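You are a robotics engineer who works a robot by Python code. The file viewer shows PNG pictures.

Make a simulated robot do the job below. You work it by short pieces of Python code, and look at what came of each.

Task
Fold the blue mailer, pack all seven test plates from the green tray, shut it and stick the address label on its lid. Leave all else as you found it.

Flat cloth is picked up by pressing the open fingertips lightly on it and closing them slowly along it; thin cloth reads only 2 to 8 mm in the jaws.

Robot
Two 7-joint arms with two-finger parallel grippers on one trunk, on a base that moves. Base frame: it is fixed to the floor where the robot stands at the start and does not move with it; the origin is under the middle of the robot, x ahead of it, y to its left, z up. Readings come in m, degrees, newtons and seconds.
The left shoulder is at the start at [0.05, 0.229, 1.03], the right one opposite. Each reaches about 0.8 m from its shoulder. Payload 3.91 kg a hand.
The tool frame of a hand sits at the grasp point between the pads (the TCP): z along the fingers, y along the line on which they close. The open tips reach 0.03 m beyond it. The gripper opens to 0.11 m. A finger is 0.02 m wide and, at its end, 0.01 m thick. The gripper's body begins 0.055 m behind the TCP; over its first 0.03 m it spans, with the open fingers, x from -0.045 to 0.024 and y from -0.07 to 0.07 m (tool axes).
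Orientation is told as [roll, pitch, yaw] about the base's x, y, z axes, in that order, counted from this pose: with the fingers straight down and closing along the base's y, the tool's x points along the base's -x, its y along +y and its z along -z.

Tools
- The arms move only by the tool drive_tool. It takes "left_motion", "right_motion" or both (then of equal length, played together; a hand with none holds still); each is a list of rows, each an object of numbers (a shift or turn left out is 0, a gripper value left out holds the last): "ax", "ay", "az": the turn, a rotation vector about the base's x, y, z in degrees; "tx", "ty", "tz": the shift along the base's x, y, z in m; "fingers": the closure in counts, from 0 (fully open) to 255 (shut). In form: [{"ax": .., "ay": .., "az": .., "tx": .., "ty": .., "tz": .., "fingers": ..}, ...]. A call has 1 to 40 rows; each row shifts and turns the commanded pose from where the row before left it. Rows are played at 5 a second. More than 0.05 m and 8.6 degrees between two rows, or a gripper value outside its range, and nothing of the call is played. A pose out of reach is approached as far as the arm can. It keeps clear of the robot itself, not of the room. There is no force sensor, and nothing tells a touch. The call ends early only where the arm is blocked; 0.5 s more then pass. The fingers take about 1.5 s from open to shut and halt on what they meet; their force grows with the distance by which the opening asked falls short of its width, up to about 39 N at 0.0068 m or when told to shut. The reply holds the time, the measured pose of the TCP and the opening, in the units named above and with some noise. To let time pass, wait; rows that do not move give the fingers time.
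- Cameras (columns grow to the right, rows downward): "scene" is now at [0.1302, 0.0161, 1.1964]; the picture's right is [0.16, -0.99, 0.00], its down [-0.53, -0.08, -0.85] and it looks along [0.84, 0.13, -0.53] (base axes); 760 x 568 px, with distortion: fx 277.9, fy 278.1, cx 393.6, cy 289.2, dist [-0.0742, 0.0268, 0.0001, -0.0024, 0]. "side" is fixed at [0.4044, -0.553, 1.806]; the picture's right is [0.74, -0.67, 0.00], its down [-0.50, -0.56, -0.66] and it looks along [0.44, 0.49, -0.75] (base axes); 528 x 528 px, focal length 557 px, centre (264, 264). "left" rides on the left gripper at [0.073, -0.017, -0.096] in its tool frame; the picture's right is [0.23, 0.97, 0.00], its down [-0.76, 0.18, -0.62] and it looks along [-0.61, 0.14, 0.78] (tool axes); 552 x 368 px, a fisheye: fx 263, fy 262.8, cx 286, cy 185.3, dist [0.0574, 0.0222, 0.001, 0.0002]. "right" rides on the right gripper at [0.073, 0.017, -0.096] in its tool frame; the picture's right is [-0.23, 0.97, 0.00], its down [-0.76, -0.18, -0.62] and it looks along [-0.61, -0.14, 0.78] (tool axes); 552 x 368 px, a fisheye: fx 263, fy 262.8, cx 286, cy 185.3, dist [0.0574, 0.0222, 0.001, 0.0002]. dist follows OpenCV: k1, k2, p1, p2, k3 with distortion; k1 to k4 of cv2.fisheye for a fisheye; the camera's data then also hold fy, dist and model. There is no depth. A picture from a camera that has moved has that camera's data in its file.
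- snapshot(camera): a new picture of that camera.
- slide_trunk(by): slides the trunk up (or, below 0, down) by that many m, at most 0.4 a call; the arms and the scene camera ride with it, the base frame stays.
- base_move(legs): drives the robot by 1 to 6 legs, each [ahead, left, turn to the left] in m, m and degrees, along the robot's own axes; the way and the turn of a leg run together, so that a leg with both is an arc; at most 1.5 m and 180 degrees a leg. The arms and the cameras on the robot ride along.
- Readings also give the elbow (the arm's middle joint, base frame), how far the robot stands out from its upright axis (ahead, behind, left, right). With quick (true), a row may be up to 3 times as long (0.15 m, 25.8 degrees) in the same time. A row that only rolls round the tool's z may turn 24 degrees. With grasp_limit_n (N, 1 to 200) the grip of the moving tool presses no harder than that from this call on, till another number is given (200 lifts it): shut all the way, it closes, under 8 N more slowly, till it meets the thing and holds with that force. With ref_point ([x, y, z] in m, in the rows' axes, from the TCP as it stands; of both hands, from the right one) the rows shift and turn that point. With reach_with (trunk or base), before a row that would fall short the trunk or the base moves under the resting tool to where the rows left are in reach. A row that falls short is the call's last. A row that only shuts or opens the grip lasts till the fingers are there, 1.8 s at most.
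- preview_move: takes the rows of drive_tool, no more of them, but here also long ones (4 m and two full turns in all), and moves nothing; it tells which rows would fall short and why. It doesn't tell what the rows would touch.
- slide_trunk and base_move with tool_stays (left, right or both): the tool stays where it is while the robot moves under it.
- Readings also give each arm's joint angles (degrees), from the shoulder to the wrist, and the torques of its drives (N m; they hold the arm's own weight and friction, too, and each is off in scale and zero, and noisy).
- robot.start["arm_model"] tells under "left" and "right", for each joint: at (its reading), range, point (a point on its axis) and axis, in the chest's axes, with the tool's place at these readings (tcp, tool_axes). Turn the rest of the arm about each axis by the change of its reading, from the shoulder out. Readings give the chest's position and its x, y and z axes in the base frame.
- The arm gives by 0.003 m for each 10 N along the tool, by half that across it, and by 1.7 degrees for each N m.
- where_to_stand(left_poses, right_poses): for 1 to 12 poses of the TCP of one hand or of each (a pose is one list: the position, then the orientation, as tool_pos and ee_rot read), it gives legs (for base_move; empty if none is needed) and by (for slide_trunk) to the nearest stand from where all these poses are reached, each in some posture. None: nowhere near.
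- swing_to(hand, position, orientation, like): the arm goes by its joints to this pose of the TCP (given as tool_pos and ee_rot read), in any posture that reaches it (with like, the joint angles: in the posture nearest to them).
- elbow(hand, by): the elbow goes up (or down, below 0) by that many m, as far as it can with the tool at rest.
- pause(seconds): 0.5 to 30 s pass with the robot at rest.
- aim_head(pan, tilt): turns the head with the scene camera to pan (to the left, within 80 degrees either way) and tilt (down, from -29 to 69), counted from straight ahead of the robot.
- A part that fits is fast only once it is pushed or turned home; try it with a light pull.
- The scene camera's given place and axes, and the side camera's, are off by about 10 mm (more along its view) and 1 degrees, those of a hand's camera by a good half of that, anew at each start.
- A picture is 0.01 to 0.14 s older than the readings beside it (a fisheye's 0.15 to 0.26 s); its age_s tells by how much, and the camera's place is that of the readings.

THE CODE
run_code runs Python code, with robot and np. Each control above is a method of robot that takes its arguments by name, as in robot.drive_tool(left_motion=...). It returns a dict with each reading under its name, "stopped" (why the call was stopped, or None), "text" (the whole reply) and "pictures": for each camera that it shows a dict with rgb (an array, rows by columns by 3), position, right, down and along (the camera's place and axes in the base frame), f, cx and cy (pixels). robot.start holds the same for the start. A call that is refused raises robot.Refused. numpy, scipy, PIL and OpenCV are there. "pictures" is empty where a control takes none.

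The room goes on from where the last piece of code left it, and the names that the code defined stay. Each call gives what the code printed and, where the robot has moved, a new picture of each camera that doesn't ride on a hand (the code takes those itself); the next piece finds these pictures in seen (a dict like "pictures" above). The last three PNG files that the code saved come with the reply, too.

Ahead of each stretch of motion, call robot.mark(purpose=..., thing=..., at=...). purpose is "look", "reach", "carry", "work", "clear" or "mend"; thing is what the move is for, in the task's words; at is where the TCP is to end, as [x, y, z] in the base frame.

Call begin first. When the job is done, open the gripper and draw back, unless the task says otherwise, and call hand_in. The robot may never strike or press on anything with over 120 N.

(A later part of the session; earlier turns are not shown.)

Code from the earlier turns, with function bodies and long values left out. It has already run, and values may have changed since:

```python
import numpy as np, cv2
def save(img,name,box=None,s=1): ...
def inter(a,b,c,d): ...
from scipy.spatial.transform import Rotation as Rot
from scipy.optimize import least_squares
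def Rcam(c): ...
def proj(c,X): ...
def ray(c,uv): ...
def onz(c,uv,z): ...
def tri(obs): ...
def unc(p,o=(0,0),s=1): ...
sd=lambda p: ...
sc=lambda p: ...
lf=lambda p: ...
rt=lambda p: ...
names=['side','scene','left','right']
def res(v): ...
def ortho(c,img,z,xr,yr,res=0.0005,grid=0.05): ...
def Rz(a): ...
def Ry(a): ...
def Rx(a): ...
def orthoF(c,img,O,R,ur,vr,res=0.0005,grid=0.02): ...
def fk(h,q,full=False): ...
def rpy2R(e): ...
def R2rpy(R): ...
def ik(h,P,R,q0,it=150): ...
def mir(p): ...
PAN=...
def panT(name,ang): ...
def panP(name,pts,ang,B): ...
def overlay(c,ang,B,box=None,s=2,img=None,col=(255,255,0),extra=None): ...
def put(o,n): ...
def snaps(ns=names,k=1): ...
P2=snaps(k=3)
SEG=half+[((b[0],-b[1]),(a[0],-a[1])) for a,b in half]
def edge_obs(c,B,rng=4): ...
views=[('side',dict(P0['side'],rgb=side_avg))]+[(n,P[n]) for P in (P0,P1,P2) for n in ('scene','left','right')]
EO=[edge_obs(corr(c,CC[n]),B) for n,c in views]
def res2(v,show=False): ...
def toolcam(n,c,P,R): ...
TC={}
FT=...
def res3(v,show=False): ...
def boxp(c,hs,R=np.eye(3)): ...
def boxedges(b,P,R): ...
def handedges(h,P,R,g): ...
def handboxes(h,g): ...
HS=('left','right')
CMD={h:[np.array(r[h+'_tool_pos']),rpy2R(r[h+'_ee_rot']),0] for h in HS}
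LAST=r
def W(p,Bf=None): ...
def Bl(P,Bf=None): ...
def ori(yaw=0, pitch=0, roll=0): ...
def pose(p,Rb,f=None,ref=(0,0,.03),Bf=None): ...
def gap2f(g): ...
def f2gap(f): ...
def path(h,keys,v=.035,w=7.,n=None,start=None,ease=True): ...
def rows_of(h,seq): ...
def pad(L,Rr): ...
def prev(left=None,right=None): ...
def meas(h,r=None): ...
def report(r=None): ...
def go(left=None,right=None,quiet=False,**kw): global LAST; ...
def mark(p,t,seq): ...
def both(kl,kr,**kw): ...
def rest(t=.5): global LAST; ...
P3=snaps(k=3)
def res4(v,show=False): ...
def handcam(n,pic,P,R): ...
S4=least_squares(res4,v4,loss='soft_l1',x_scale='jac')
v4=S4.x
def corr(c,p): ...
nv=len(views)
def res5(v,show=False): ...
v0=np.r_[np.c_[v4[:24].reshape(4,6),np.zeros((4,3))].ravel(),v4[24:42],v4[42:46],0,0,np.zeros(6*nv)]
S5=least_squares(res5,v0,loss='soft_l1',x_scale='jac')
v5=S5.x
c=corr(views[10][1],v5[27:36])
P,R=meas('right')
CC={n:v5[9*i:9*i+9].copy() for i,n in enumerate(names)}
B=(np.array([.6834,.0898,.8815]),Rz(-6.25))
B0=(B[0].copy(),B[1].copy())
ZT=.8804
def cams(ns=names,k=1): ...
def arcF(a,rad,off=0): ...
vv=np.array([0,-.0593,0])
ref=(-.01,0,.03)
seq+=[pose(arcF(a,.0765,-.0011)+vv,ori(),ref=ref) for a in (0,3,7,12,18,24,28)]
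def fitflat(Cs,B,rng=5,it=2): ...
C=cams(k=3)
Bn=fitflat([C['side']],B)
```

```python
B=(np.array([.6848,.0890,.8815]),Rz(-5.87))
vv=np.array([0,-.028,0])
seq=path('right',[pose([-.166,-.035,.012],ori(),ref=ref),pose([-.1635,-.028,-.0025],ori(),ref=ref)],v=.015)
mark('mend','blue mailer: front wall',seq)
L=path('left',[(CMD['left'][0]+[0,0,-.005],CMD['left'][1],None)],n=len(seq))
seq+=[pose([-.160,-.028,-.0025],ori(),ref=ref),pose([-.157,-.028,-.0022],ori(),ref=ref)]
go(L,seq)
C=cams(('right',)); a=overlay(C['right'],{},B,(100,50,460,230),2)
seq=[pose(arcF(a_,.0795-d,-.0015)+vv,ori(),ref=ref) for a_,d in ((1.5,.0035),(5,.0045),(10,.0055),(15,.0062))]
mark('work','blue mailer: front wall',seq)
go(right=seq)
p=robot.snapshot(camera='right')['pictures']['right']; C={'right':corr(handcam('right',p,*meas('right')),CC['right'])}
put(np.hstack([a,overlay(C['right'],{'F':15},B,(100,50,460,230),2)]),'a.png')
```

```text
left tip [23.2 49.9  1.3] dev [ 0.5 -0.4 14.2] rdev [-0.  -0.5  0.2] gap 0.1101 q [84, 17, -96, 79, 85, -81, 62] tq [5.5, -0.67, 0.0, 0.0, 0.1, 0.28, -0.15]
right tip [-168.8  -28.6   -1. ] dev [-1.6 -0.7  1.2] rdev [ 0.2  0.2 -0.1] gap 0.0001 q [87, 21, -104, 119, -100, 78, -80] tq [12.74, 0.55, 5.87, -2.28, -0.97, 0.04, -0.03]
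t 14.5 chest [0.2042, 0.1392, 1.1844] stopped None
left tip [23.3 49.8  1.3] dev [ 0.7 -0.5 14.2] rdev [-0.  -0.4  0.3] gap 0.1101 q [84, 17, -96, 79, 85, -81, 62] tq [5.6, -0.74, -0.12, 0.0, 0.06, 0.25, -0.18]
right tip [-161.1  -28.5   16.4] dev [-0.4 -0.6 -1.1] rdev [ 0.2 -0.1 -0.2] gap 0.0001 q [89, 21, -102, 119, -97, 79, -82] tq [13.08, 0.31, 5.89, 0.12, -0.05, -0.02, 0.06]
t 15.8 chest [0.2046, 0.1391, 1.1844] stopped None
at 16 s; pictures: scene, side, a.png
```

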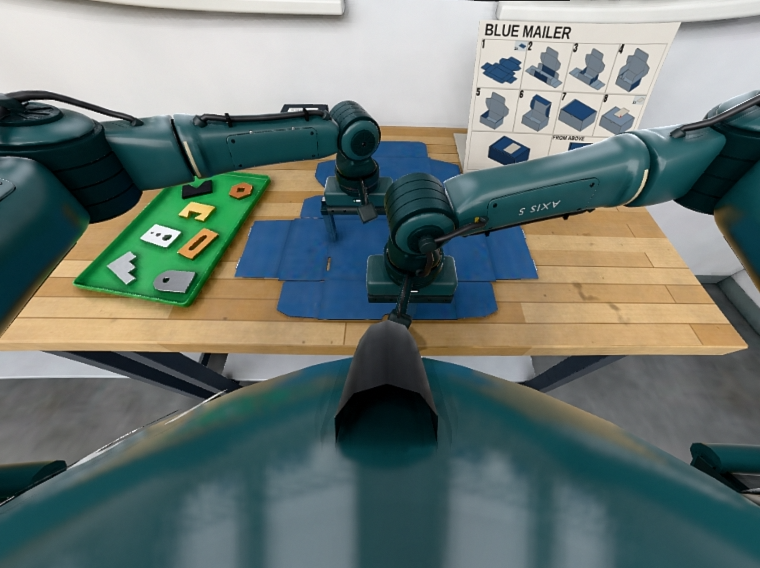

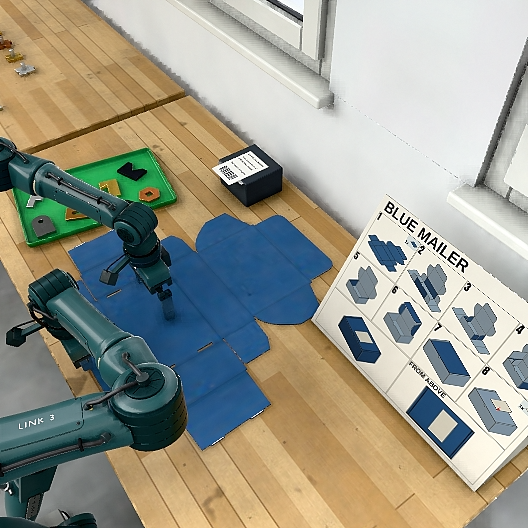

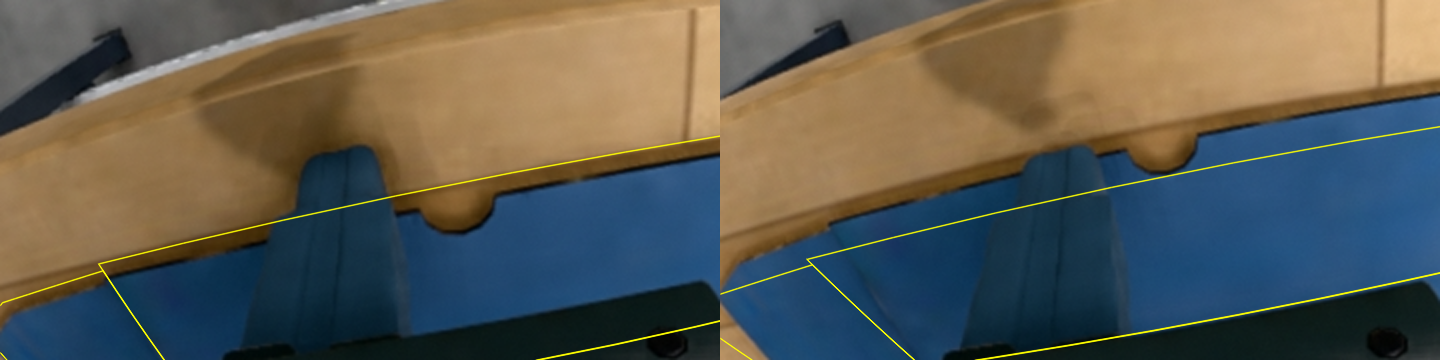

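```python
C=cams(k=3)
for n in names: fitflat([C[n]],B)
put(np.vstack([overlay(C['right'],None,B,(200,80,380,170),7),overlay(C['left'],None,B,(340,0,520,90),7)]),'a.png')
```

```text
fit [ 0.6853  0.0887 -5.7268] [ 2.  -0.9  0. ] n 114 rms 0.25
fit [ 0.6849  0.0895 -5.6725] [ 1.5 -0.2  0. ] n 113 rms 0.4
fit [ 0.6852  0.0905 -5.8094] [1.7 0.9 0. ] n 21 rms 0.41
fit [ 0.6858  0.0891 -5.4974] [ 2.5 -0.4  0. ] n 33 rms 1.31
at 16 s; pictures: a.png
```

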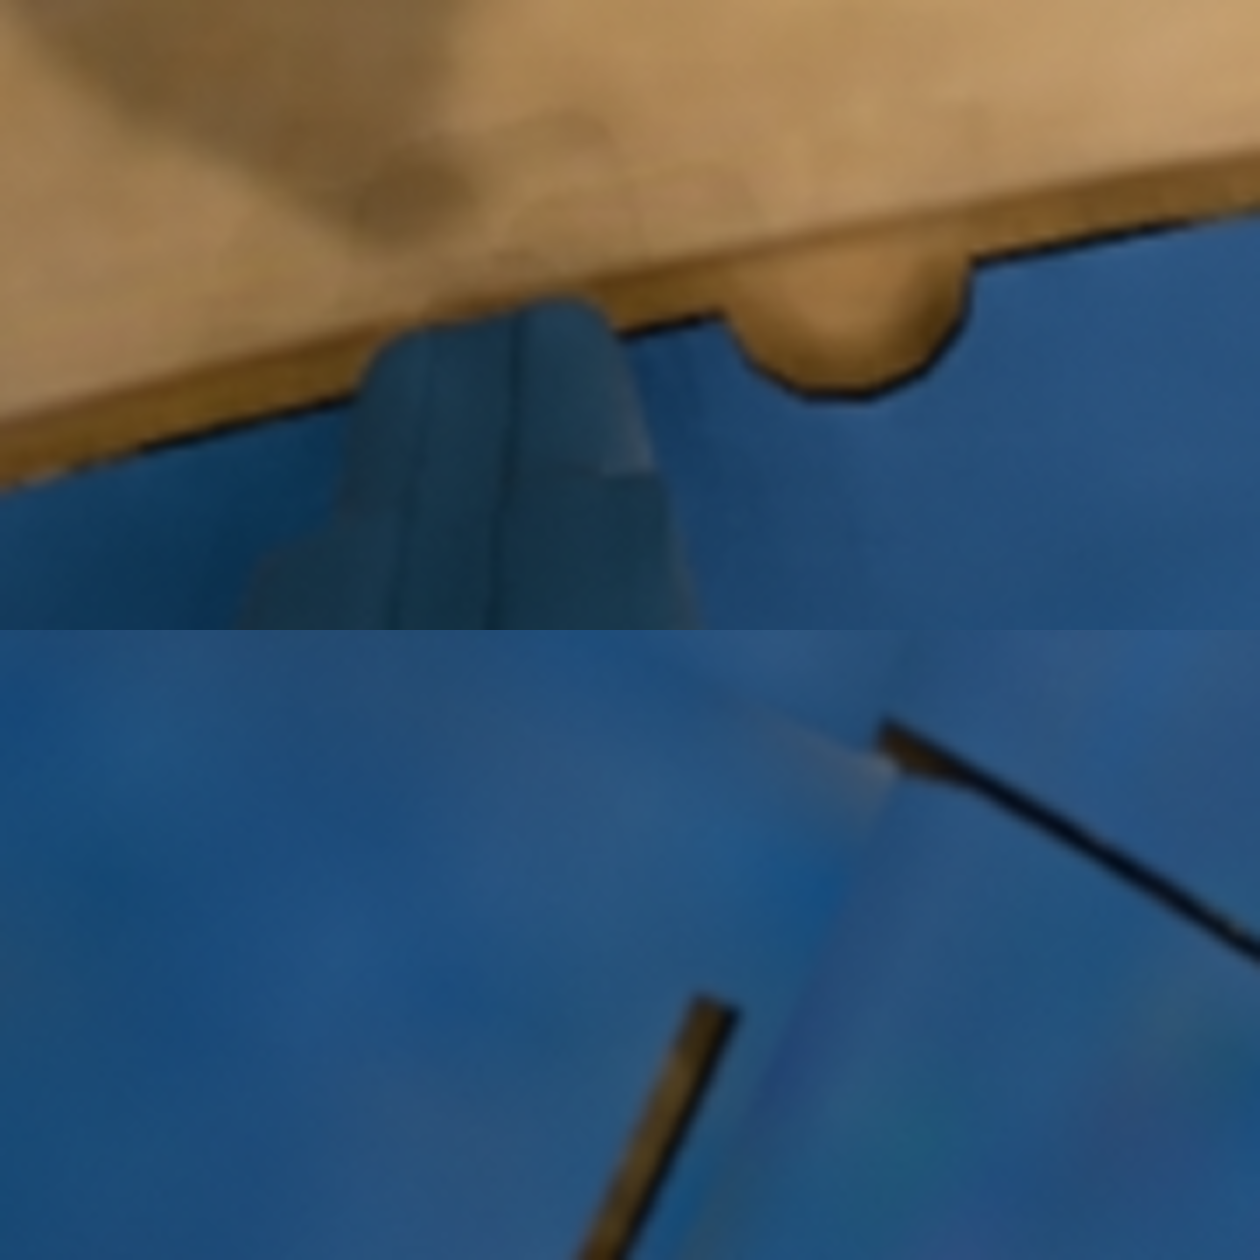

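```python
B=(np.array([.6852,.0892,.8815]),Rz(-5.72))
vv=np.array([0,.03,0])
seq=path('right',[pose([-.1635,.022,.008],ori(),ref=ref),pose([-.1635,.03,-.0022],ori(),ref=ref)],v=.015)
seq+=[pose([u,.03,-.0018],ori(),ref=ref) for u in (-.1605,-.157,-.1535)]
mark('mend','blue mailer: front wall',seq)
go(right=seq)
def wrench(h,dq):
    q=LAST[h+'_joint angles']; p,R,pts,ax=fk(h,q,True); tip=p+R[:,2]*.03
    J=np.cross(ax,tip-pts); w=np.array([.4,.4,.3,.3,.06,.06,.04])
    F=np.linalg.lstsq(J/w[:,None],np.array(dq)/w,rcond=None)[0]
    Rc=np.array(LAST['chest axes']).T
    return (Rc@F)@B[1]
free=np.array([13.08,0.31,5.89,0.12,-0.05,-0.02,0.06])
print('force on blank',wrench('right',np.array(LAST['right_joint torques'])-free))
C=cams(('right',)); a=overlay(C['right'],{},B,(100,50,460,230),3); put(a,'a.png')
```

```text
left tip [23.2 49.5  1.3] dev [ 0.7 -0.5 14.2] rdev [-0.  -0.6  0.3] gap 0.1101 q [84, 17, -96, 79, 85, -81, 62] tq [5.34, -0.79, 0.07, 0.38, 0.34, 0.08, -0.18]
right tip [-167.7   28.6   -2. ] dev [-3.9 -1.5 -0.2] rdev [ 0.3  0.7 -0.1] gap 0.0001 q [86, 10, -102, 110, -98, 79, -79] tq [15.33, 2.03, 7.29, -4.28, -2.45, 0.34, -0.04]
t 17.9 chest [0.2037, 0.1391, 1.1844] stopped None
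force on blank [11.1504  0.804  -0.5868]
at 18 s; pictures: scene, side, a.png
```

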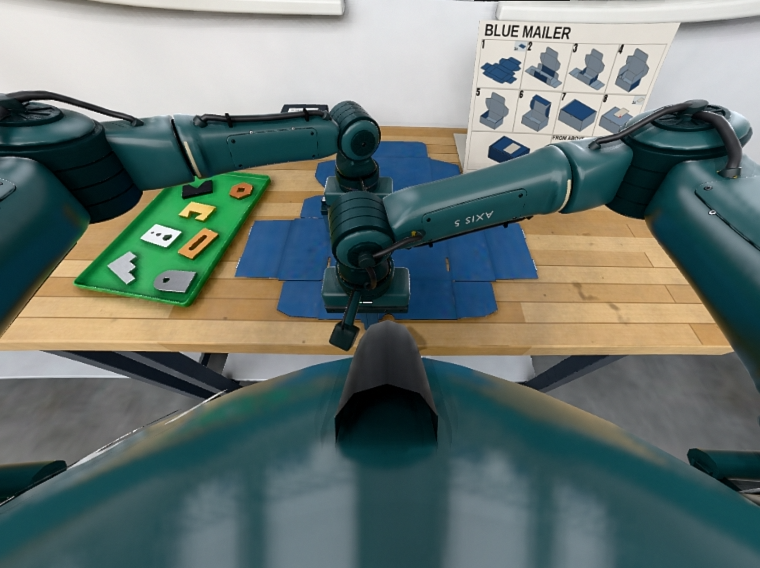

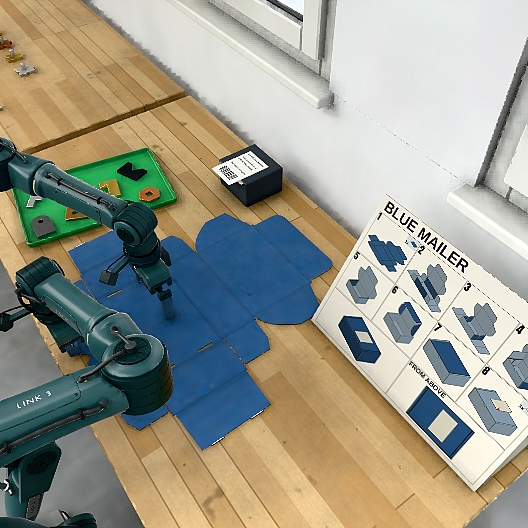

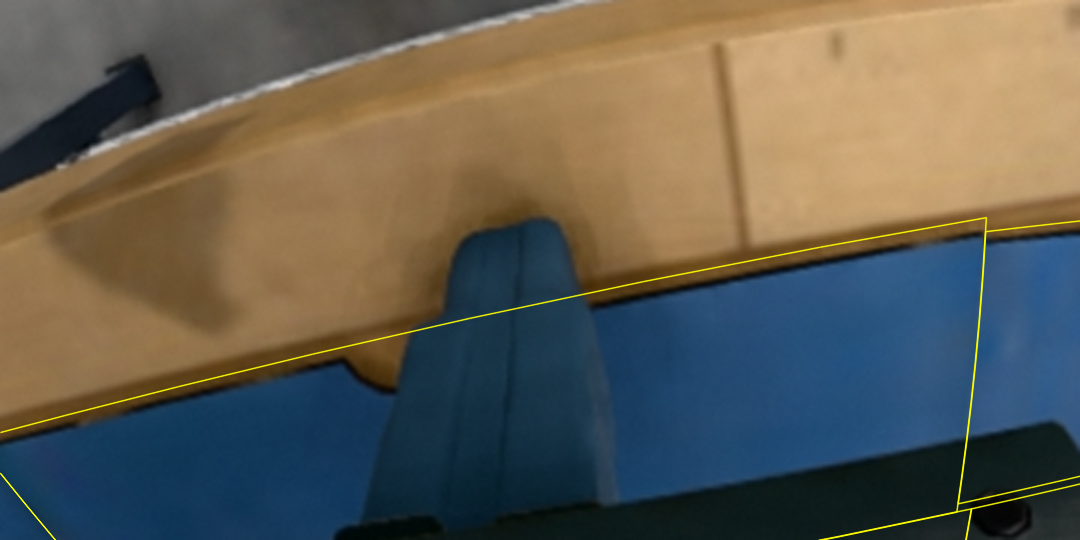

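```python
seq=[pose(arcF(a_,.074-d,-.0018)+vv,ori(),ref=ref) for a_,d in ((1,.0002),(3,.0005),(6,.0008),(10,.001))]
mark('work','blue mailer: front wall',seq)
go(right=seq)
print('force on blank',wrench('right',np.array(LAST['right_joint torques'])-free))
C=cams(('right',)); a=overlay(C['right'],{'F':10},B,(100,50,460,230),3); put(a,'a.png')
```

```text
left tip [24.1 49.3  0.6] dev [ 1.6 -0.7 13.5] rdev [-0.  -0.5  0.2] gap 0.11 q [84, 17, -96, 79, 85, -81, 62] tq [4.29, -1.72, -0.46, 0.28, 0.38, 0.46, -0.15]
right tip [-160.6   30.3   11.9] dev [1.1 0.2 1. ] rdev [ 0.2 -0.1 -0.1] gap 0.0001 q [87, 10, -101, 110, -97, 80, -80] tq [13.07, 0.02, 6.23, -1.0, -0.09, -0.12, 0.07]
t 19.2 chest [0.2046, 0.1387, 1.184] stopped None
force on blank [0.3512 0.5559 0.0262]
at 19 s; pictures: scene, side, a.png
```

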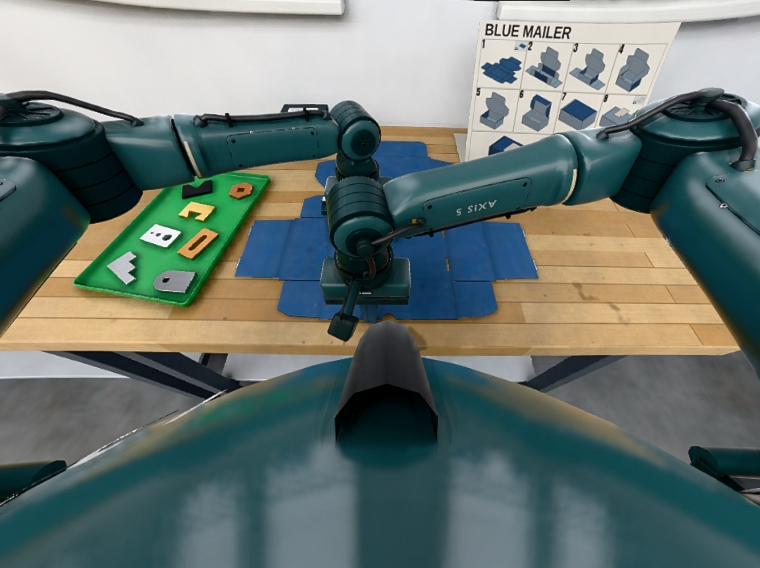

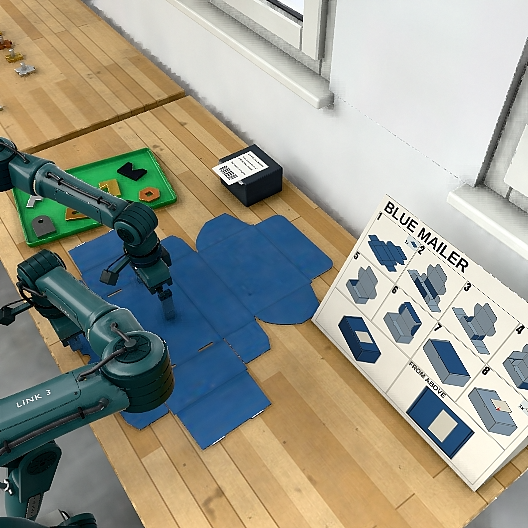

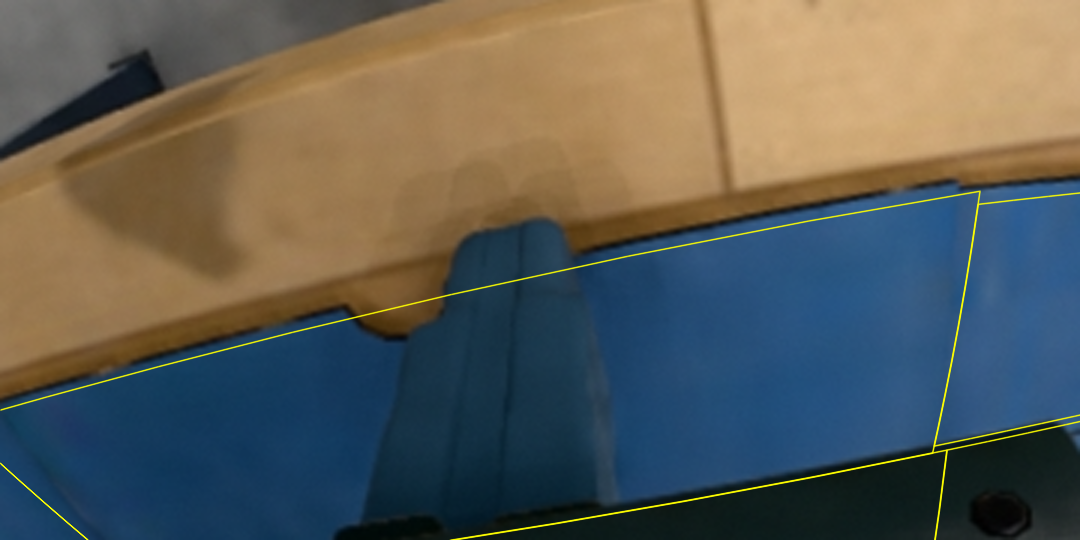

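```python
C=cams(k=3)
for n in names: fitflat([C[n]],B)
Bn=fitflat([C['side'],C['scene']],B)
put(np.vstack([overlay(C['right'],{},Bn,(60,50,552,230),2.5),overlay(C['scene'],None,Bn,(255,250,501,340),5)]),'a.png')
```

```text
fit [ 0.6863  0.0886 -5.7138] [ 3.  -0.9  0. ] n 119 rms 0.25
fit [ 0.6862  0.0893 -5.6803] [ 2.9 -0.2  0. ] n 111 rms 0.48
fit [ 0.6858  0.091  -5.8716] [2.3 1.5 0. ] n 21 rms 0.58
fit [ 0.6885  0.091  -5.5751] [4.9 1.8 0. ] n 38 rms 0.75
fit [ 0.6863  0.0889 -5.7095] [ 3.  -0.6  0. ] n 230 rms 0.36
at 19 s; pictures: a.png
```

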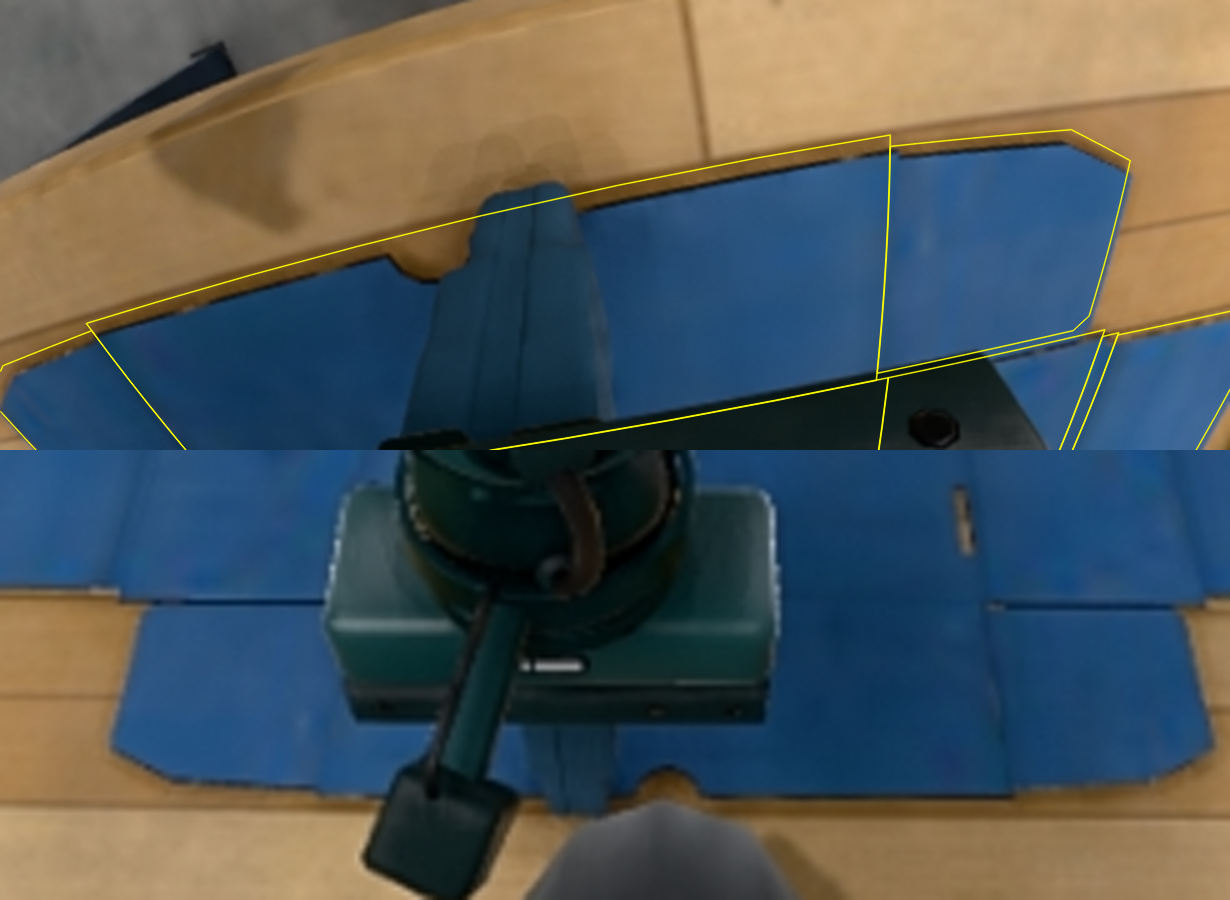

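```python
B=Bn
c=C['right']
for j,cc in (('before',corr(views[10][1],CC['right'])),('now',c)):
    Bq=B0 if j=='before' else B
    E=edge_obs(cc,Bq,10); d={}
    for p,n,uv,nn,si in E:
        X=Bl(onz(cc,uv,.8815),Bq)*1000; d.setdefault(si,[]).append((X[:2]-p)@n)
    print(j,{k:(SEG[k],np.round(x,1).tolist()) for k,x in d.items()})
for j,cc,Bq in (('before',corr(P3['scene'],CC['scene']),B0),('now',C['scene'],B),('before',corr(P3['side'],CC['side']),B0),('now',C['side'],B)):
    E=edge_obs(cc,Bq,4); d={}
    for p,n,uv,nn,si in E:
        X=Bl(onz(cc,uv,.8815),Bq)*1000; d.setdefault(si,[]).append((X[:2]-p)@n)
    print(j,{k:round(float(np.median(x)),1) for k,x in d.items() if k%13<4})
```

```text
before {0: (((-161, 15), (-161, 112)), [1.7, 1.6, 1.7, 1.4, 1.8, 1.8, 1.4, 2.0, 1.8, 2.1, 1.7, 1.4]), 1: (((-158, 122), (-155, 166)), [1.9]), 5: (((73, 284), (76, 214)), [0.3, -0.5, -0.2]), 6: (((92, 193), (138, 193)), [-2.5]), 13: (((-161, -112), (-161, -15)), [0.3, 1.7, 1.6, 2.9, 1.4, 1.5, 1.7, 1.8]), 14: (((-155, -166), (-158, -122)), [-0.5, 0.3, 0.0, 0.8, 0.9]), 15: (((-92, -193), (-138, -193)), [-0.1, 0.2])}
now {0: (((-161, 15), (-161, 112)), [4.9, 4.9, -3.1, 0.9, 0.7, -2.8, 1.2, 0.8, 1.0, 1.0, 0.5]), 1: (((-158, 122), (-155, 166)), [-0.1, -0.2, -0.3, -1.7, -1.7]), 2: (((-138, 193), (-92, 193)), [1.8, 2.0, 2.0, 1.9, 1.9]), 3: (((-76, 214), (-73, 284)), [-2.6, -1.2, -1.7, -1.2, -2.7]), 4: (((-20, 288.5), (20, 288.5)), [2.2, 0.1]), 5: (((73, 284), (76, 214)), [2.1, 7.0, 8.1, 5.4]), 13: (((-161, -112), (-161, -15)), [-3.4, -2.4, -2.1, -2.5, -2.4, -3.4, -2.0, -2.1, -1.6, -2.5, -1.9, -2.1]), 14: (((-155, -166), (-158, -122)), [-4.7, -2.6, -2.1, -1.8, -2.4]), 15: (((-92, -193), (-138, -193)), [0.0, 0.3, 0.6, 1.0, -2.1]), 16: (((-73, -284), (-76, -214)), [-1.8, -2.1, -1.6, -2.0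])}
before {0: 1.8, 1: 0.8, 2: 0.6, 3: -0.4, 14: 0.1, 15: 0.4, 16: 2.3}
now {0: 3.5, 1: 0.7, 2: 0.8, 3: -0.1, 13: -0.0, 14: -0.2, 15: 0.6, 16: 0.3}
before {2: 0.6, 3: -0.1, 13: 2.0, 14: 5.0, 16: 0.2}
now {0: -0.0, 3: -0.3, 14: -0.1, 15: 0.3, 16: 0.3}
at 19 s; pictures: none, as the robot has not moved
```

```python
for x,pit,yw,v_ in ((.30,45,0,-.07),(.27,45,0,-.07),(.24,45,0,-.07),(.27,60,0,-.07),(.27,45,0,-.16),(.22,30,0,-.07),(.2,45,0,-.07)):
    s=path('right',[pose([x-.486,v_,-.02],ori(yw,pit))])
    print(x,pit,v_,end=' '); prev(None,s)
# table edge
for cc,ps in ((corr(P2['scene'],CC['scene']),[(100,340),(250,342),(500,345),(650,346)]),):
    for p in ps: print(Bl(onz(cc,p,ZT)))
put(orthoF(corr(P2['scene'],CC['scene']),P2['scene']['rgb'],np.r_[B[0][:2],ZT],B[1],(-.25,-.14),(-.35,.35),.0005),'a.png')
```

```text
0.3 45 -0.07 8 rows: right hand would fall short: row 7, 8 (row 7: the arm would meet the robot's body; short by 0.008 m and 3.0 degrees; the last pose is in reach with the trunk moved by 0.05 m; with reach_with the robot looks for a place from which the rows are in reach)
0.27 45 -0.07 8 rows: right hand would fall short: row 6, 7, 8 (row 6: the arm would meet the robot's body; short by 0.007 m and 2.0 degrees; no clear posture reaches the last pose from here; it does with the base -0.071 m ahead and 0.071 to the left; it does with the tool turned by [-13.0, 23.0, -15.0] degrees about the base axes; with reach_with the robot looks for a place from which the rows are in reach)
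0.24 45 -0.07 8 rows: right hand would fall short: row 6, 7, 8 (row 6: the arm would meet the robot's body; short by 0.022 m and 7.0 degrees; no clear posture reaches the last pose from here; it does with the base -0.1 m ahead and 0.0 to the left; with reach_with the robot looks for a place from which the rows are in reach)
0.27 60 -0.07 11 rows: right hand would fall short: row 7, 8, 9, 10, 11 (row 7: the arm would meet the robot's body; short by 0.009 m and 4.0 degrees; no clear posture reaches the last pose from here; it does with the base -0.071 m ahead and 0.071 to the left; with reach_with the robot looks for a place from which the rows are in reach)
0.27 45 -0.16 8 rows: right hand would fall short: row 6, 7, 8 (row 6: joint 4 at its end (1 is at the shoulder); short by 0.031 m and 7.0 degrees; the last pose is in reach with the trunk moved by -0.4 m; with reach_with the robot looks for a place from which the rows are in reach)
0.22 30 -0.07 6 rows: right hand would fall short: row 5, 6 (row 5: the arm would meet the robot's body; short by 0.03 m and 6.0 degrees; no clear posture reaches the last pose from here; it does with the base -0.1 m ahead and 0.0 to the left; with reach_with the robot looks for a place from which the rows are in reach)
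0.2 45 -0.07 8 rows: right hand would fall short: row 5, 6, 7, 8 (row 5: the arm would meet the robot's body; short by 0.019 m and 5.0 degrees; no clear posture reaches the last pose from here; it does with the base -0.2 m ahead and 0.0 to the left; with reach_with the robot looks for a place from which the rows are in reach)
[-0.202   0.4709 -0.0011]
[-0.2029  0.2217 -0.0011]
[-0.2079 -0.1824 -0.0011]
[-0.2134 -0.4456 -0.0011]
at 19 s; pictures: scene, side, a.png
```

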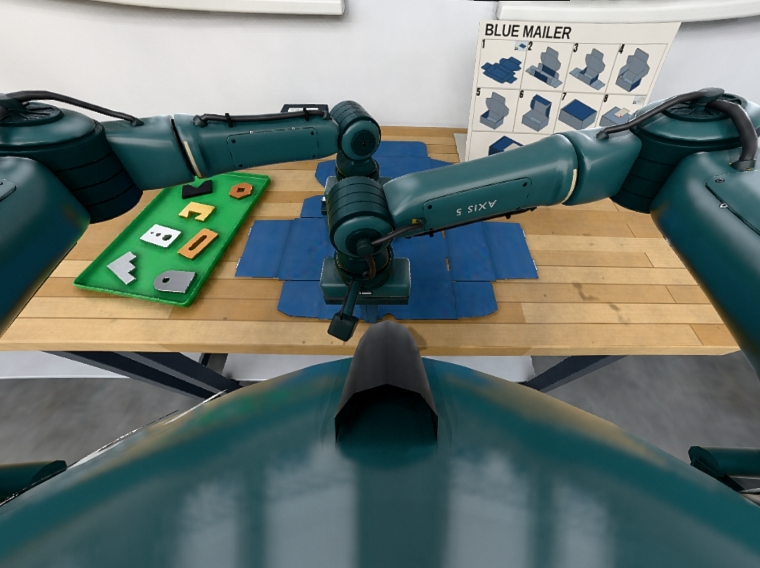

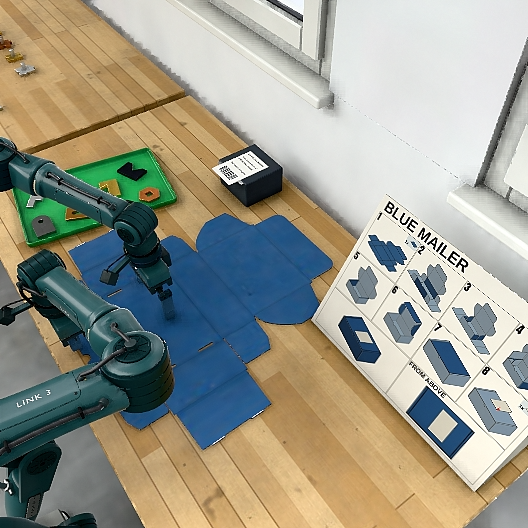

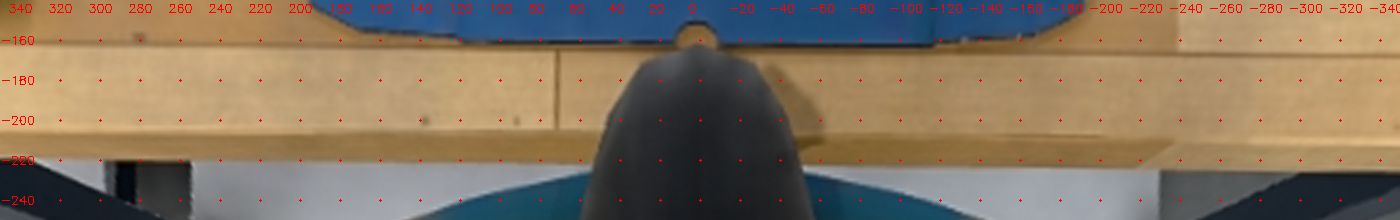

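```python
L=path('left',[(CMD['left'][0]+[0,0,.006],CMD['left'][1],None)],n=2)
robot.mark(purpose='carry',thing='blue mailer',at=[float(x) for x in CMD['left'][0]+B[1]@np.array([-.147,0,.006])])
go(L,quiet=True)
def basego(legs,**kw):
    global LAST
    a=LAST; m0={h:meas(h) for h in HS}
    LAST=robot.base_move(legs=legs,**kw)
    print(a['robot x, y, heading'],'->',LAST['robot x, y, heading'],LAST['stopped'])
    dy=LAST['robot x, y, heading'][2]-a['robot x, y, heading'][2]
    for h in HS:
        P,R=meas(h); CMD[h][0]=P+Rz(dy)@(CMD[h][0]-m0[h][0]); CMD[h][1]=Rz(dy)@CMD[h][1]
Pl0=meas('left')[0]
basego([[-.147,0,0]])
Bg=(B[0]+(meas('left')[0]-Pl0)*[1,1,0],B[1])
C=cams(k=2)
for n in names: fitflat([C[n]],Bg)
B=fitflat([C['side'],C['scene']],Bg); report()
put(overlay(C['scene'],{},B,(200,110,580,360),3),'a.png')
```

```text
[0.2067, 0.1398, -5.9] -> [0.1764, 0.1437, -5.7] stopped in leg 1: the robot was blocked; the commanded pose is now the measured one
fit [ 0.6746  0.089  -5.9679] [-8.6 -1.7  0. ] n 122 rms 0.45
fit [ 0.675   0.0896 -5.9398] [-8.4 -1.2  0. ] n 111 rms 0.39
fit [ 0.6622  0.0929 -5.8645] [-21.4   0.8   0. ] n 8 rms 0.12
fit [ 0.6681  0.0906 -5.9121] [-15.3  -0.8   0. ] n 13 rms 0.26
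fit [ 0.6747  0.0893 -5.9777] [-8.5 -1.4  0. ] n 233 rms 0.45
left tip [ 8.8 51.4  3.2] dev [ 1.6 -0.7  7.5] rdev [ 0.3 -0.9 -0.1] gap 0.1098 q [84, 17, -96, 79, 85, -81, 62] tq [15.58, -0.23, 6.06, 0.12, 0.07, -0.05, -0.06]
right tip [-178.2   29.7   11.5] dev [ 1.2 -0.   0.7] rdev [ 0.2 -0.2 -0.3] gap 0.0001 q [87, 10, -101, 110, -97, 80, -79] tq [13.08, 0.39, 6.39, -0.48, -0.05, -0.09, -0.04]
t 21.7 chest [0.1777, 0.1415, 1.1839] stopped stopped in leg 1: the robot was blocked; the commanded pose is now the measured one
at 22 s; pictures: scene, side, a.png
```

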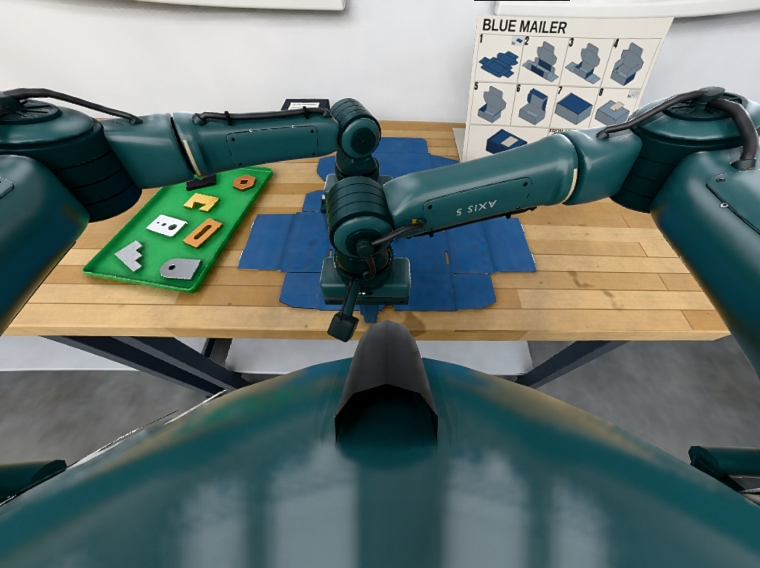

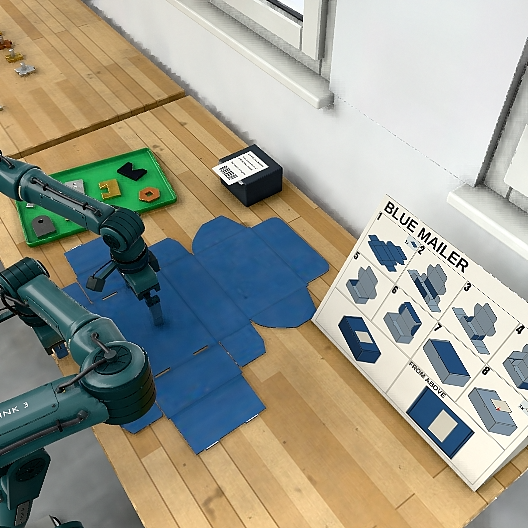

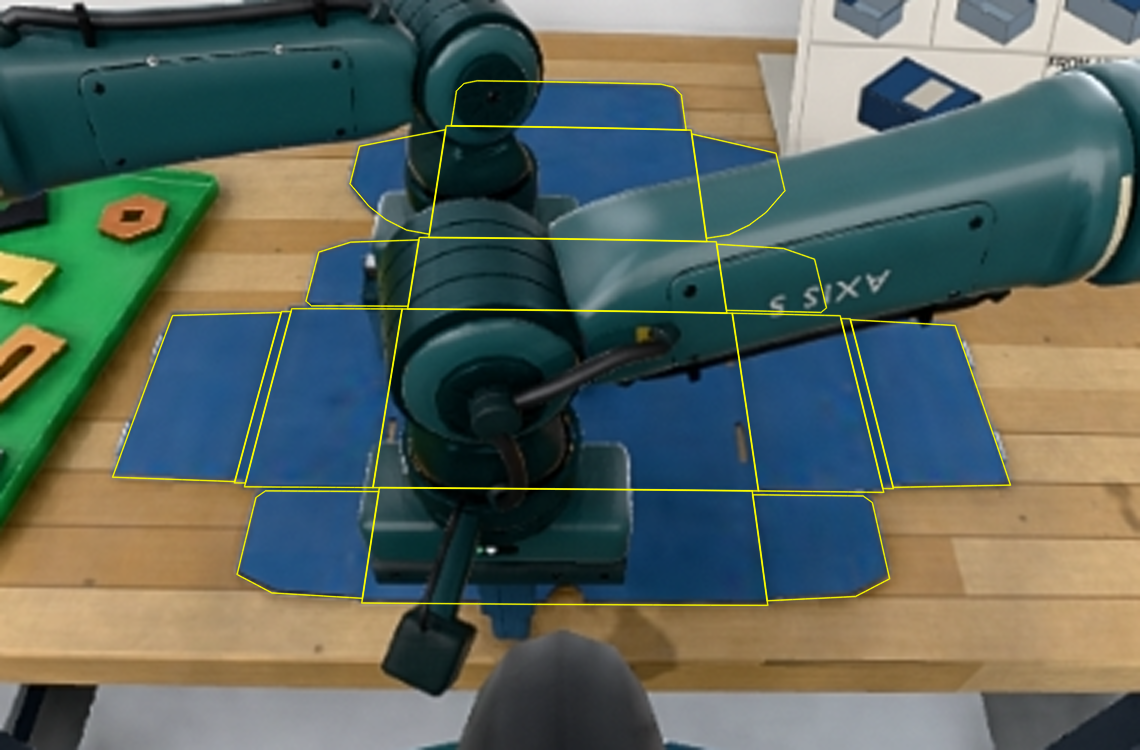

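```python
for h in HS: CMD[h][0],CMD[h][1]=meas(h)
robot.mark(purpose='mend',thing='blue mailer',at=[float(x) for x in CMD['left'][0]])
basego([[-.10,0,0]],tool_stays='left')
for h in HS: CMD[h][0],CMD[h][1]=meas(h)
report()
```

```text
[0.1764, 0.1437, -5.7] -> [0.0768, 0.1537, -5.6] None
left tip [10.2 50.2  2.2] dev [0. 0. 0.] rdev [0. 0. 0.] gap 0.1098 q [82, 1, -92, 38, 86, -82, 37] tq [17.68, -0.25, 3.82, 0.37, 0.05, -0.04, -0.01]
right tip [-275.8   27.7   10.7] dev [0. 0. 0.] rdev [0. 0. 0.] gap 0.0001 q [87, 10, -101, 110, -97, 80, -79] tq [12.34, 0.57, 6.24, -0.26, -0.05, -0.15, -0.08]
t 24.5 chest [0.0792, 0.153, 1.1851] stopped None
at 24 s; pictures: scene, side
```

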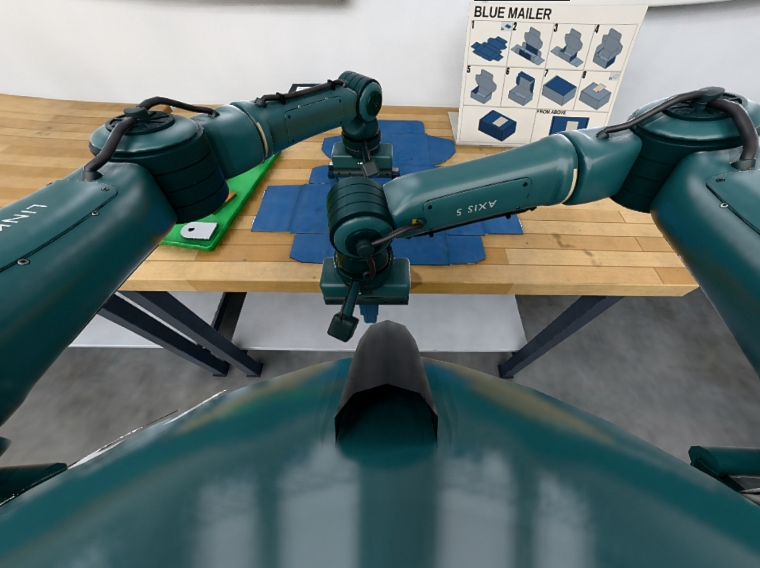

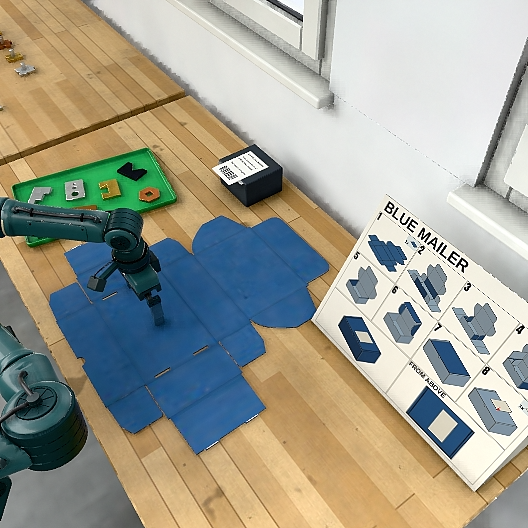

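```python
from matplotlib.path import Path as MPath
```

```text
Traceback (most recent call last):
  File "code30", line 2, in <module>
    from matplotlib.path import Path as MPath
ModuleNotFoundError: No module named 'matplotlib'
at 24 s; pictures: none, as the robot has not moved
```

```python
def polypts(poly,step=6.):
    poly=np.array(poly,float); pts=[]
    for a,b in zip(poly,np.roll(poly,-1,0)): pts+=list(np.linspace(a,b,max(2,int(np.linalg.norm(b-a)/3)+1)))
    lo,hi=poly.min(0),poly.max(0); c=poly.astype(np.float32).reshape(-1,1,2)
    for u in np.arange(lo[0]+step/2,hi[0],step):
        for w in np.arange(lo[1]+step/2,hi[1],step):
            if cv2.pointPolygonTest(c,(float(u),float(w)),False)>0: pts.append((u,w))
    return np.array(pts)
PPTS={n:polypts(PAN[n][3]) for n in PAN}
def sdf(b,X):
    d=np.abs((X-b[0])@b[2])-b[1]; return np.linalg.norm(np.maximum(d,0),axis=1)+np.minimum(d.max(1),0)
g_=np.linspace(-1,1,7); UB=np.array([(a,b,c) for a in g_ for b in g_ for c in g_ if max(abs(a),abs(b),abs(c))==1])
def handpts(h,P,R,g): return {k:(UB*b[1]@b[2].T+b[0])@R.T+P for k,b in handboxes(h,g).items()}
def clear(h,ps,ang=None,other=None,Bf=None,thr=.012,g=None,skip=()):
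    Bf=Bf or B; P,R,f=ps; g=f2gap(CMD[h][2] if f is None else f) if g is None else g; bs=handboxes(h,g); out=[]
    if ang is not None:
        for n in PAN:
            if n in skip: continue
            X=(panP(n,PPTS[n],ang,Bf)-P)@R
            for k,b in bs.items():
                d=sdf(b,X).min()
                if d<thr: out.append((k,n,round(d*1000)))
    for k,X in handpts(h,P,R,g).items():
        m=Bl(X,B0)[:,0]>-.205
        if m.any() and X[m,2].min()-ZT<thr: out.append((k,'table',round((X[m,2].min()-ZT)*1000)))
    if other is not None:
        h2=HS[1-HS.index(h)]; g2=f2gap(CMD[h2][2] if other[2] is None else other[2])
        for k2,X in handpts(h2,other[0],other[1],g2).items():
            for k,b in bs.items():
                d=sdf(b,(X-P)@R).min()
                if d<thr*1.5: out.append((k,h2+k2,round(d*1000)))
    return out
du=B[1]@np.array([-.135,0,0]); Bp=(B[0]+du,B[1])
L=path('left',[pose([.010,.050,-.006],ori())],n=3)
L+=path('left',[pose([.010,.050,-.006],ori(),Bf=Bp)],v=.016,start=L[-1])
Rr=path('right',[pose([-.138,-.06,-.034],ori(0,38),ref=ref,Bf=Bp)],n=8)
prev(L,Rr)
L,Rr=pad(L,Rr)
for i in range(len(L)):
    Bi=(B[0]+(L[i][0]-L[2][0])*[1,1,0]*(i>2),B[1]); print(i,clear('right',Rr[i],{},L[i],Bi))
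```

```text
13 rows: every row is in reach
0 []
1 []
2 []
3 []
4 []
5 []
6 []
7 []
8 []
9 []
10 []
11 [('tip1', 'F', 10), ('fing1', 'F', 7), ('tip-1', 'F', 10), ('fing-1', 'F', 7)]
12 [('tip1', 'F', 10), ('fing1', 'F', 3), ('tip-1', 'F', 10), ('fing-1', 'F', 3)]
at 24 s; pictures: scene, side
```

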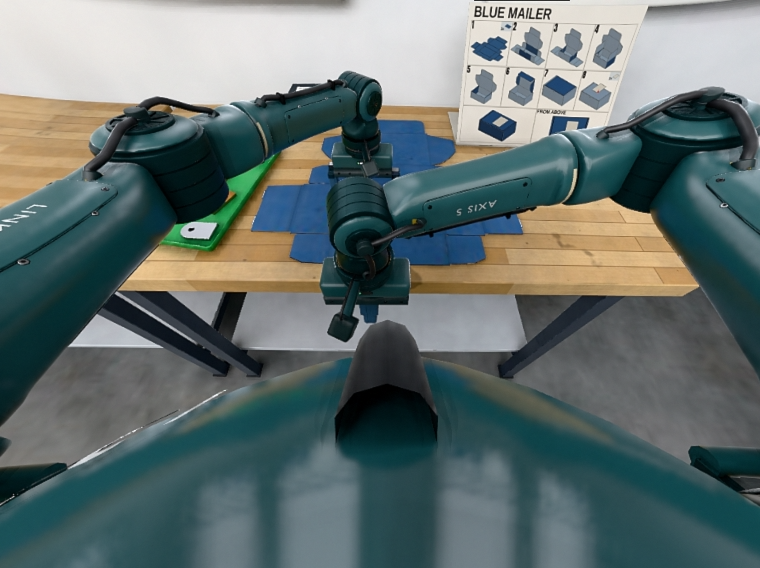

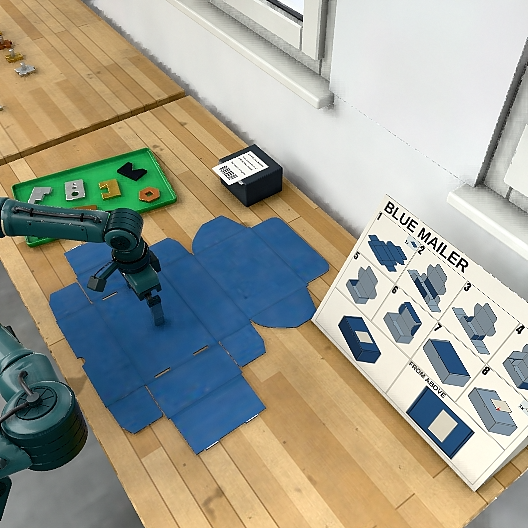

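```python
Rr=path('right',[pose([-.138,-.06,-.042],ori(0,38),ref=ref,Bf=Bp)],n=8)
mark('carry','blue mailer',L)
go(L,Rr)
C=cams(k=2)
for n in names[:2]: fitflat([C[n]],Bp)
B=fitflat([C['side'],C['scene']],Bp); report()
put(np.hstack([overlay(C['side'],{},B,(0,220,300,520),2),overlay(C['right'],{},B,(0,0,552,300),2)]),'a.png')
```

```text
left tip [-122.5   51.6    0.5] dev [2.1 1.6 6.5] rdev [ 0.  -0.7  0.3] gap 0.1097 q [83, 20, -94, 88, 83, -83, 68] tq [7.7, -1.26, 2.02, 1.87, 1.18, -0.31, 0.03]
right tip [-282.8  -60.3  -47.2] dev [-1.9 -0.2  1. ] rdev [-0.2  0.2 -0.1] gap 0.0001 q [83, 11, -128, 134, -152, 95, -44] tq [10.01, -0.01, 4.26, 1.75, -0.51, 0.4, 0.04]
t 27.4 chest [0.0783, 0.1503, 1.1814] stopped None
numpy/_core/_methods.py:222: RuntimeWarning: Degrees of freedom <= 0 for slice
  ret = _var(a, axis=axis, dtype=dtype, out=out, ddof=ddof,
numpy/_core/_methods.py:180: RuntimeWarning: invalid value encountered in divide
  arrmean = um.true_divide(arrmean, div, out=arrmean,
numpy/_core/_methods.py:214: RuntimeWarning: invalid value encountered in scalar divide
  ret = ret.dtype.type(ret / rcount)
fit [ 89.3338  -9.2243 -10.984 ] [89137.5   392.3     0. ] n 0 rms nan
fit [ 0.5568  0.1006 -6.6206] [-127.    -3.1    0. ] n 14 rms 1.32
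fit [ 0.549  0.101 -5.289] [-134.8   -3.5    0. ] n 24 rms 1.58
left tip [ 4.4 52.9  0.5] dev [2.1 1.6 6.5] rdev [-0.  -0.7  0.3] gap 0.1097 q [83, 20, -94, 88, 83, -83, 68] tq [7.7, -1.26, 2.02, 1.87, 1.18, -0.31, 0.03]
right tip [-157.3  -57.   -47.2] dev [-1.9 -0.2  1. ] rdev [-0.2  0.2 -0.1] gap 0.0001 q [83, 11, -128, 134, -152, 95, -44] tq [10.01, -0.01, 4.26, 1.75, -0.51, 0.4, 0.04]
t 27.4 chest [0.0783, 0.1503, 1.1814] stopped None
at 27 s; pictures: scene, side, a.png
```

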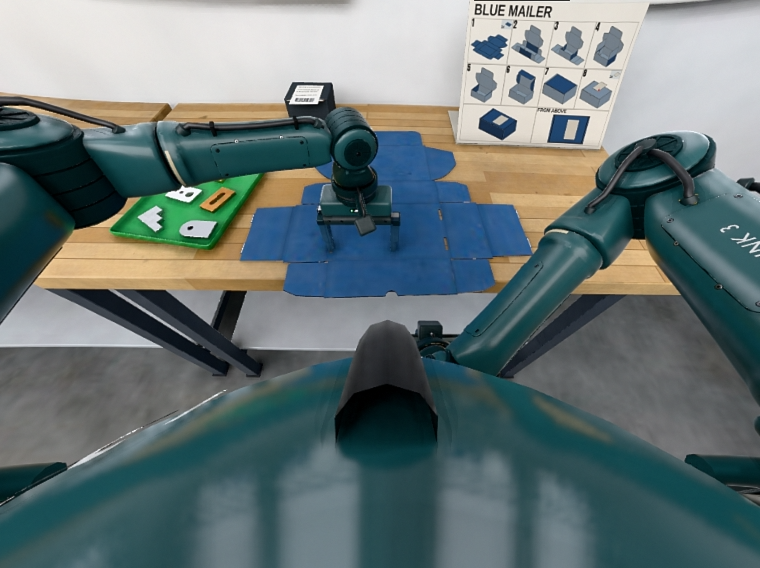

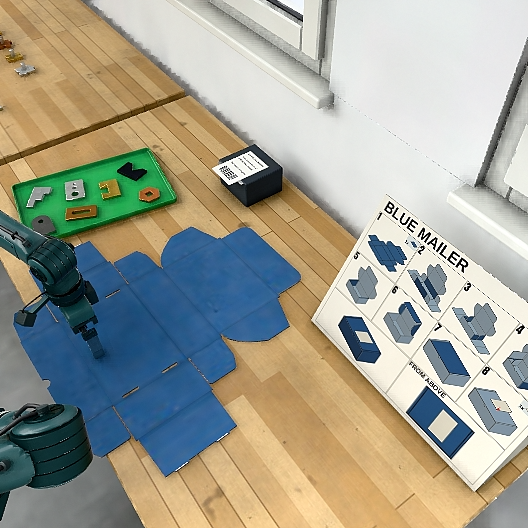

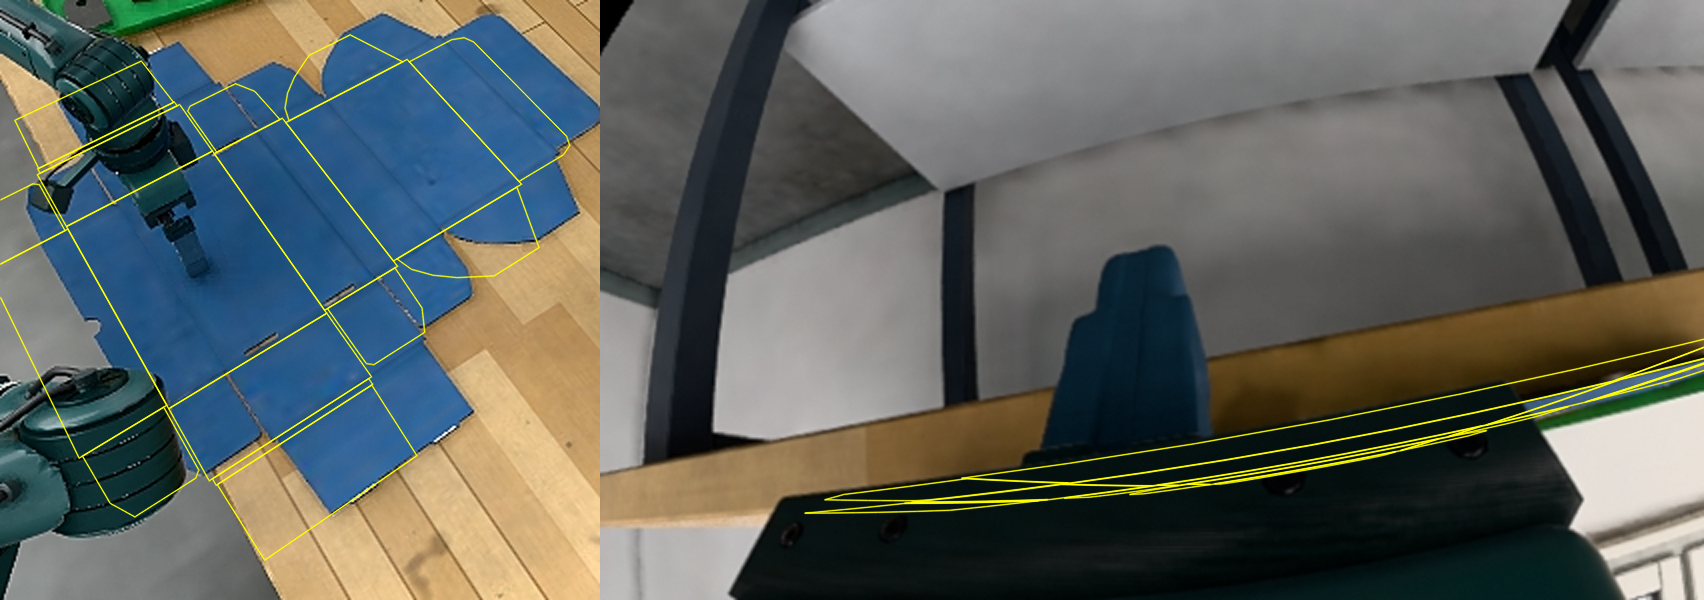

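```python
Bg=(Bp[0]+Bp[1]@np.array([.085,0,0]),Rz(-4.5))
B=fitflat([C['side'],C['scene']],Bg,9,4); B=fitflat([C['side'],C['scene']],B,4,2); report()
print(wrench('left',np.array(LAST['left_joint torques'])-np.array([15.0,0.3,6.2,0.1,0.05,0,-0.03])))
put(np.hstack([overlay(C['side'],{},B,(0,220,300,520),2),overlay(C['left'],{},B,(0,0,552,300),2)]),'a.png')
```

```text
fit [ 0.6029  0.0967 -3.8165] [-80.8  -1.9   0. ] n 222 rms 0.29
fit [ 0.6029  0.0969 -3.8378] [-80.8  -1.8   0. ] n 229 rms 0.25
left tip [-48.3  53.4   0.5] dev [2.2 1.5 6.5] rdev [-0.  -0.7  0.3] gap 0.1097 q [83, 20, -94, 88, 83, -83, 68] tq [7.7, -1.26, 2.02, 1.87, 1.18, -0.31, 0.03]
right tip [-212.7  -52.4  -47.2] dev [-1.9 -0.1  1. ] rdev [-0.2  0.2 -0.1] gap 0.0001 q [83, 11, -128, 134, -152, 95, -44] tq [10.01, -0.01, 4.26, 1.75, -0.51, 0.4, 0.04]
t 27.4 chest [0.0783, 0.1503, 1.1814] stopped None
[ -5.3818  -0.6677 -12.422 ]
at 27 s; pictures: a.png
```

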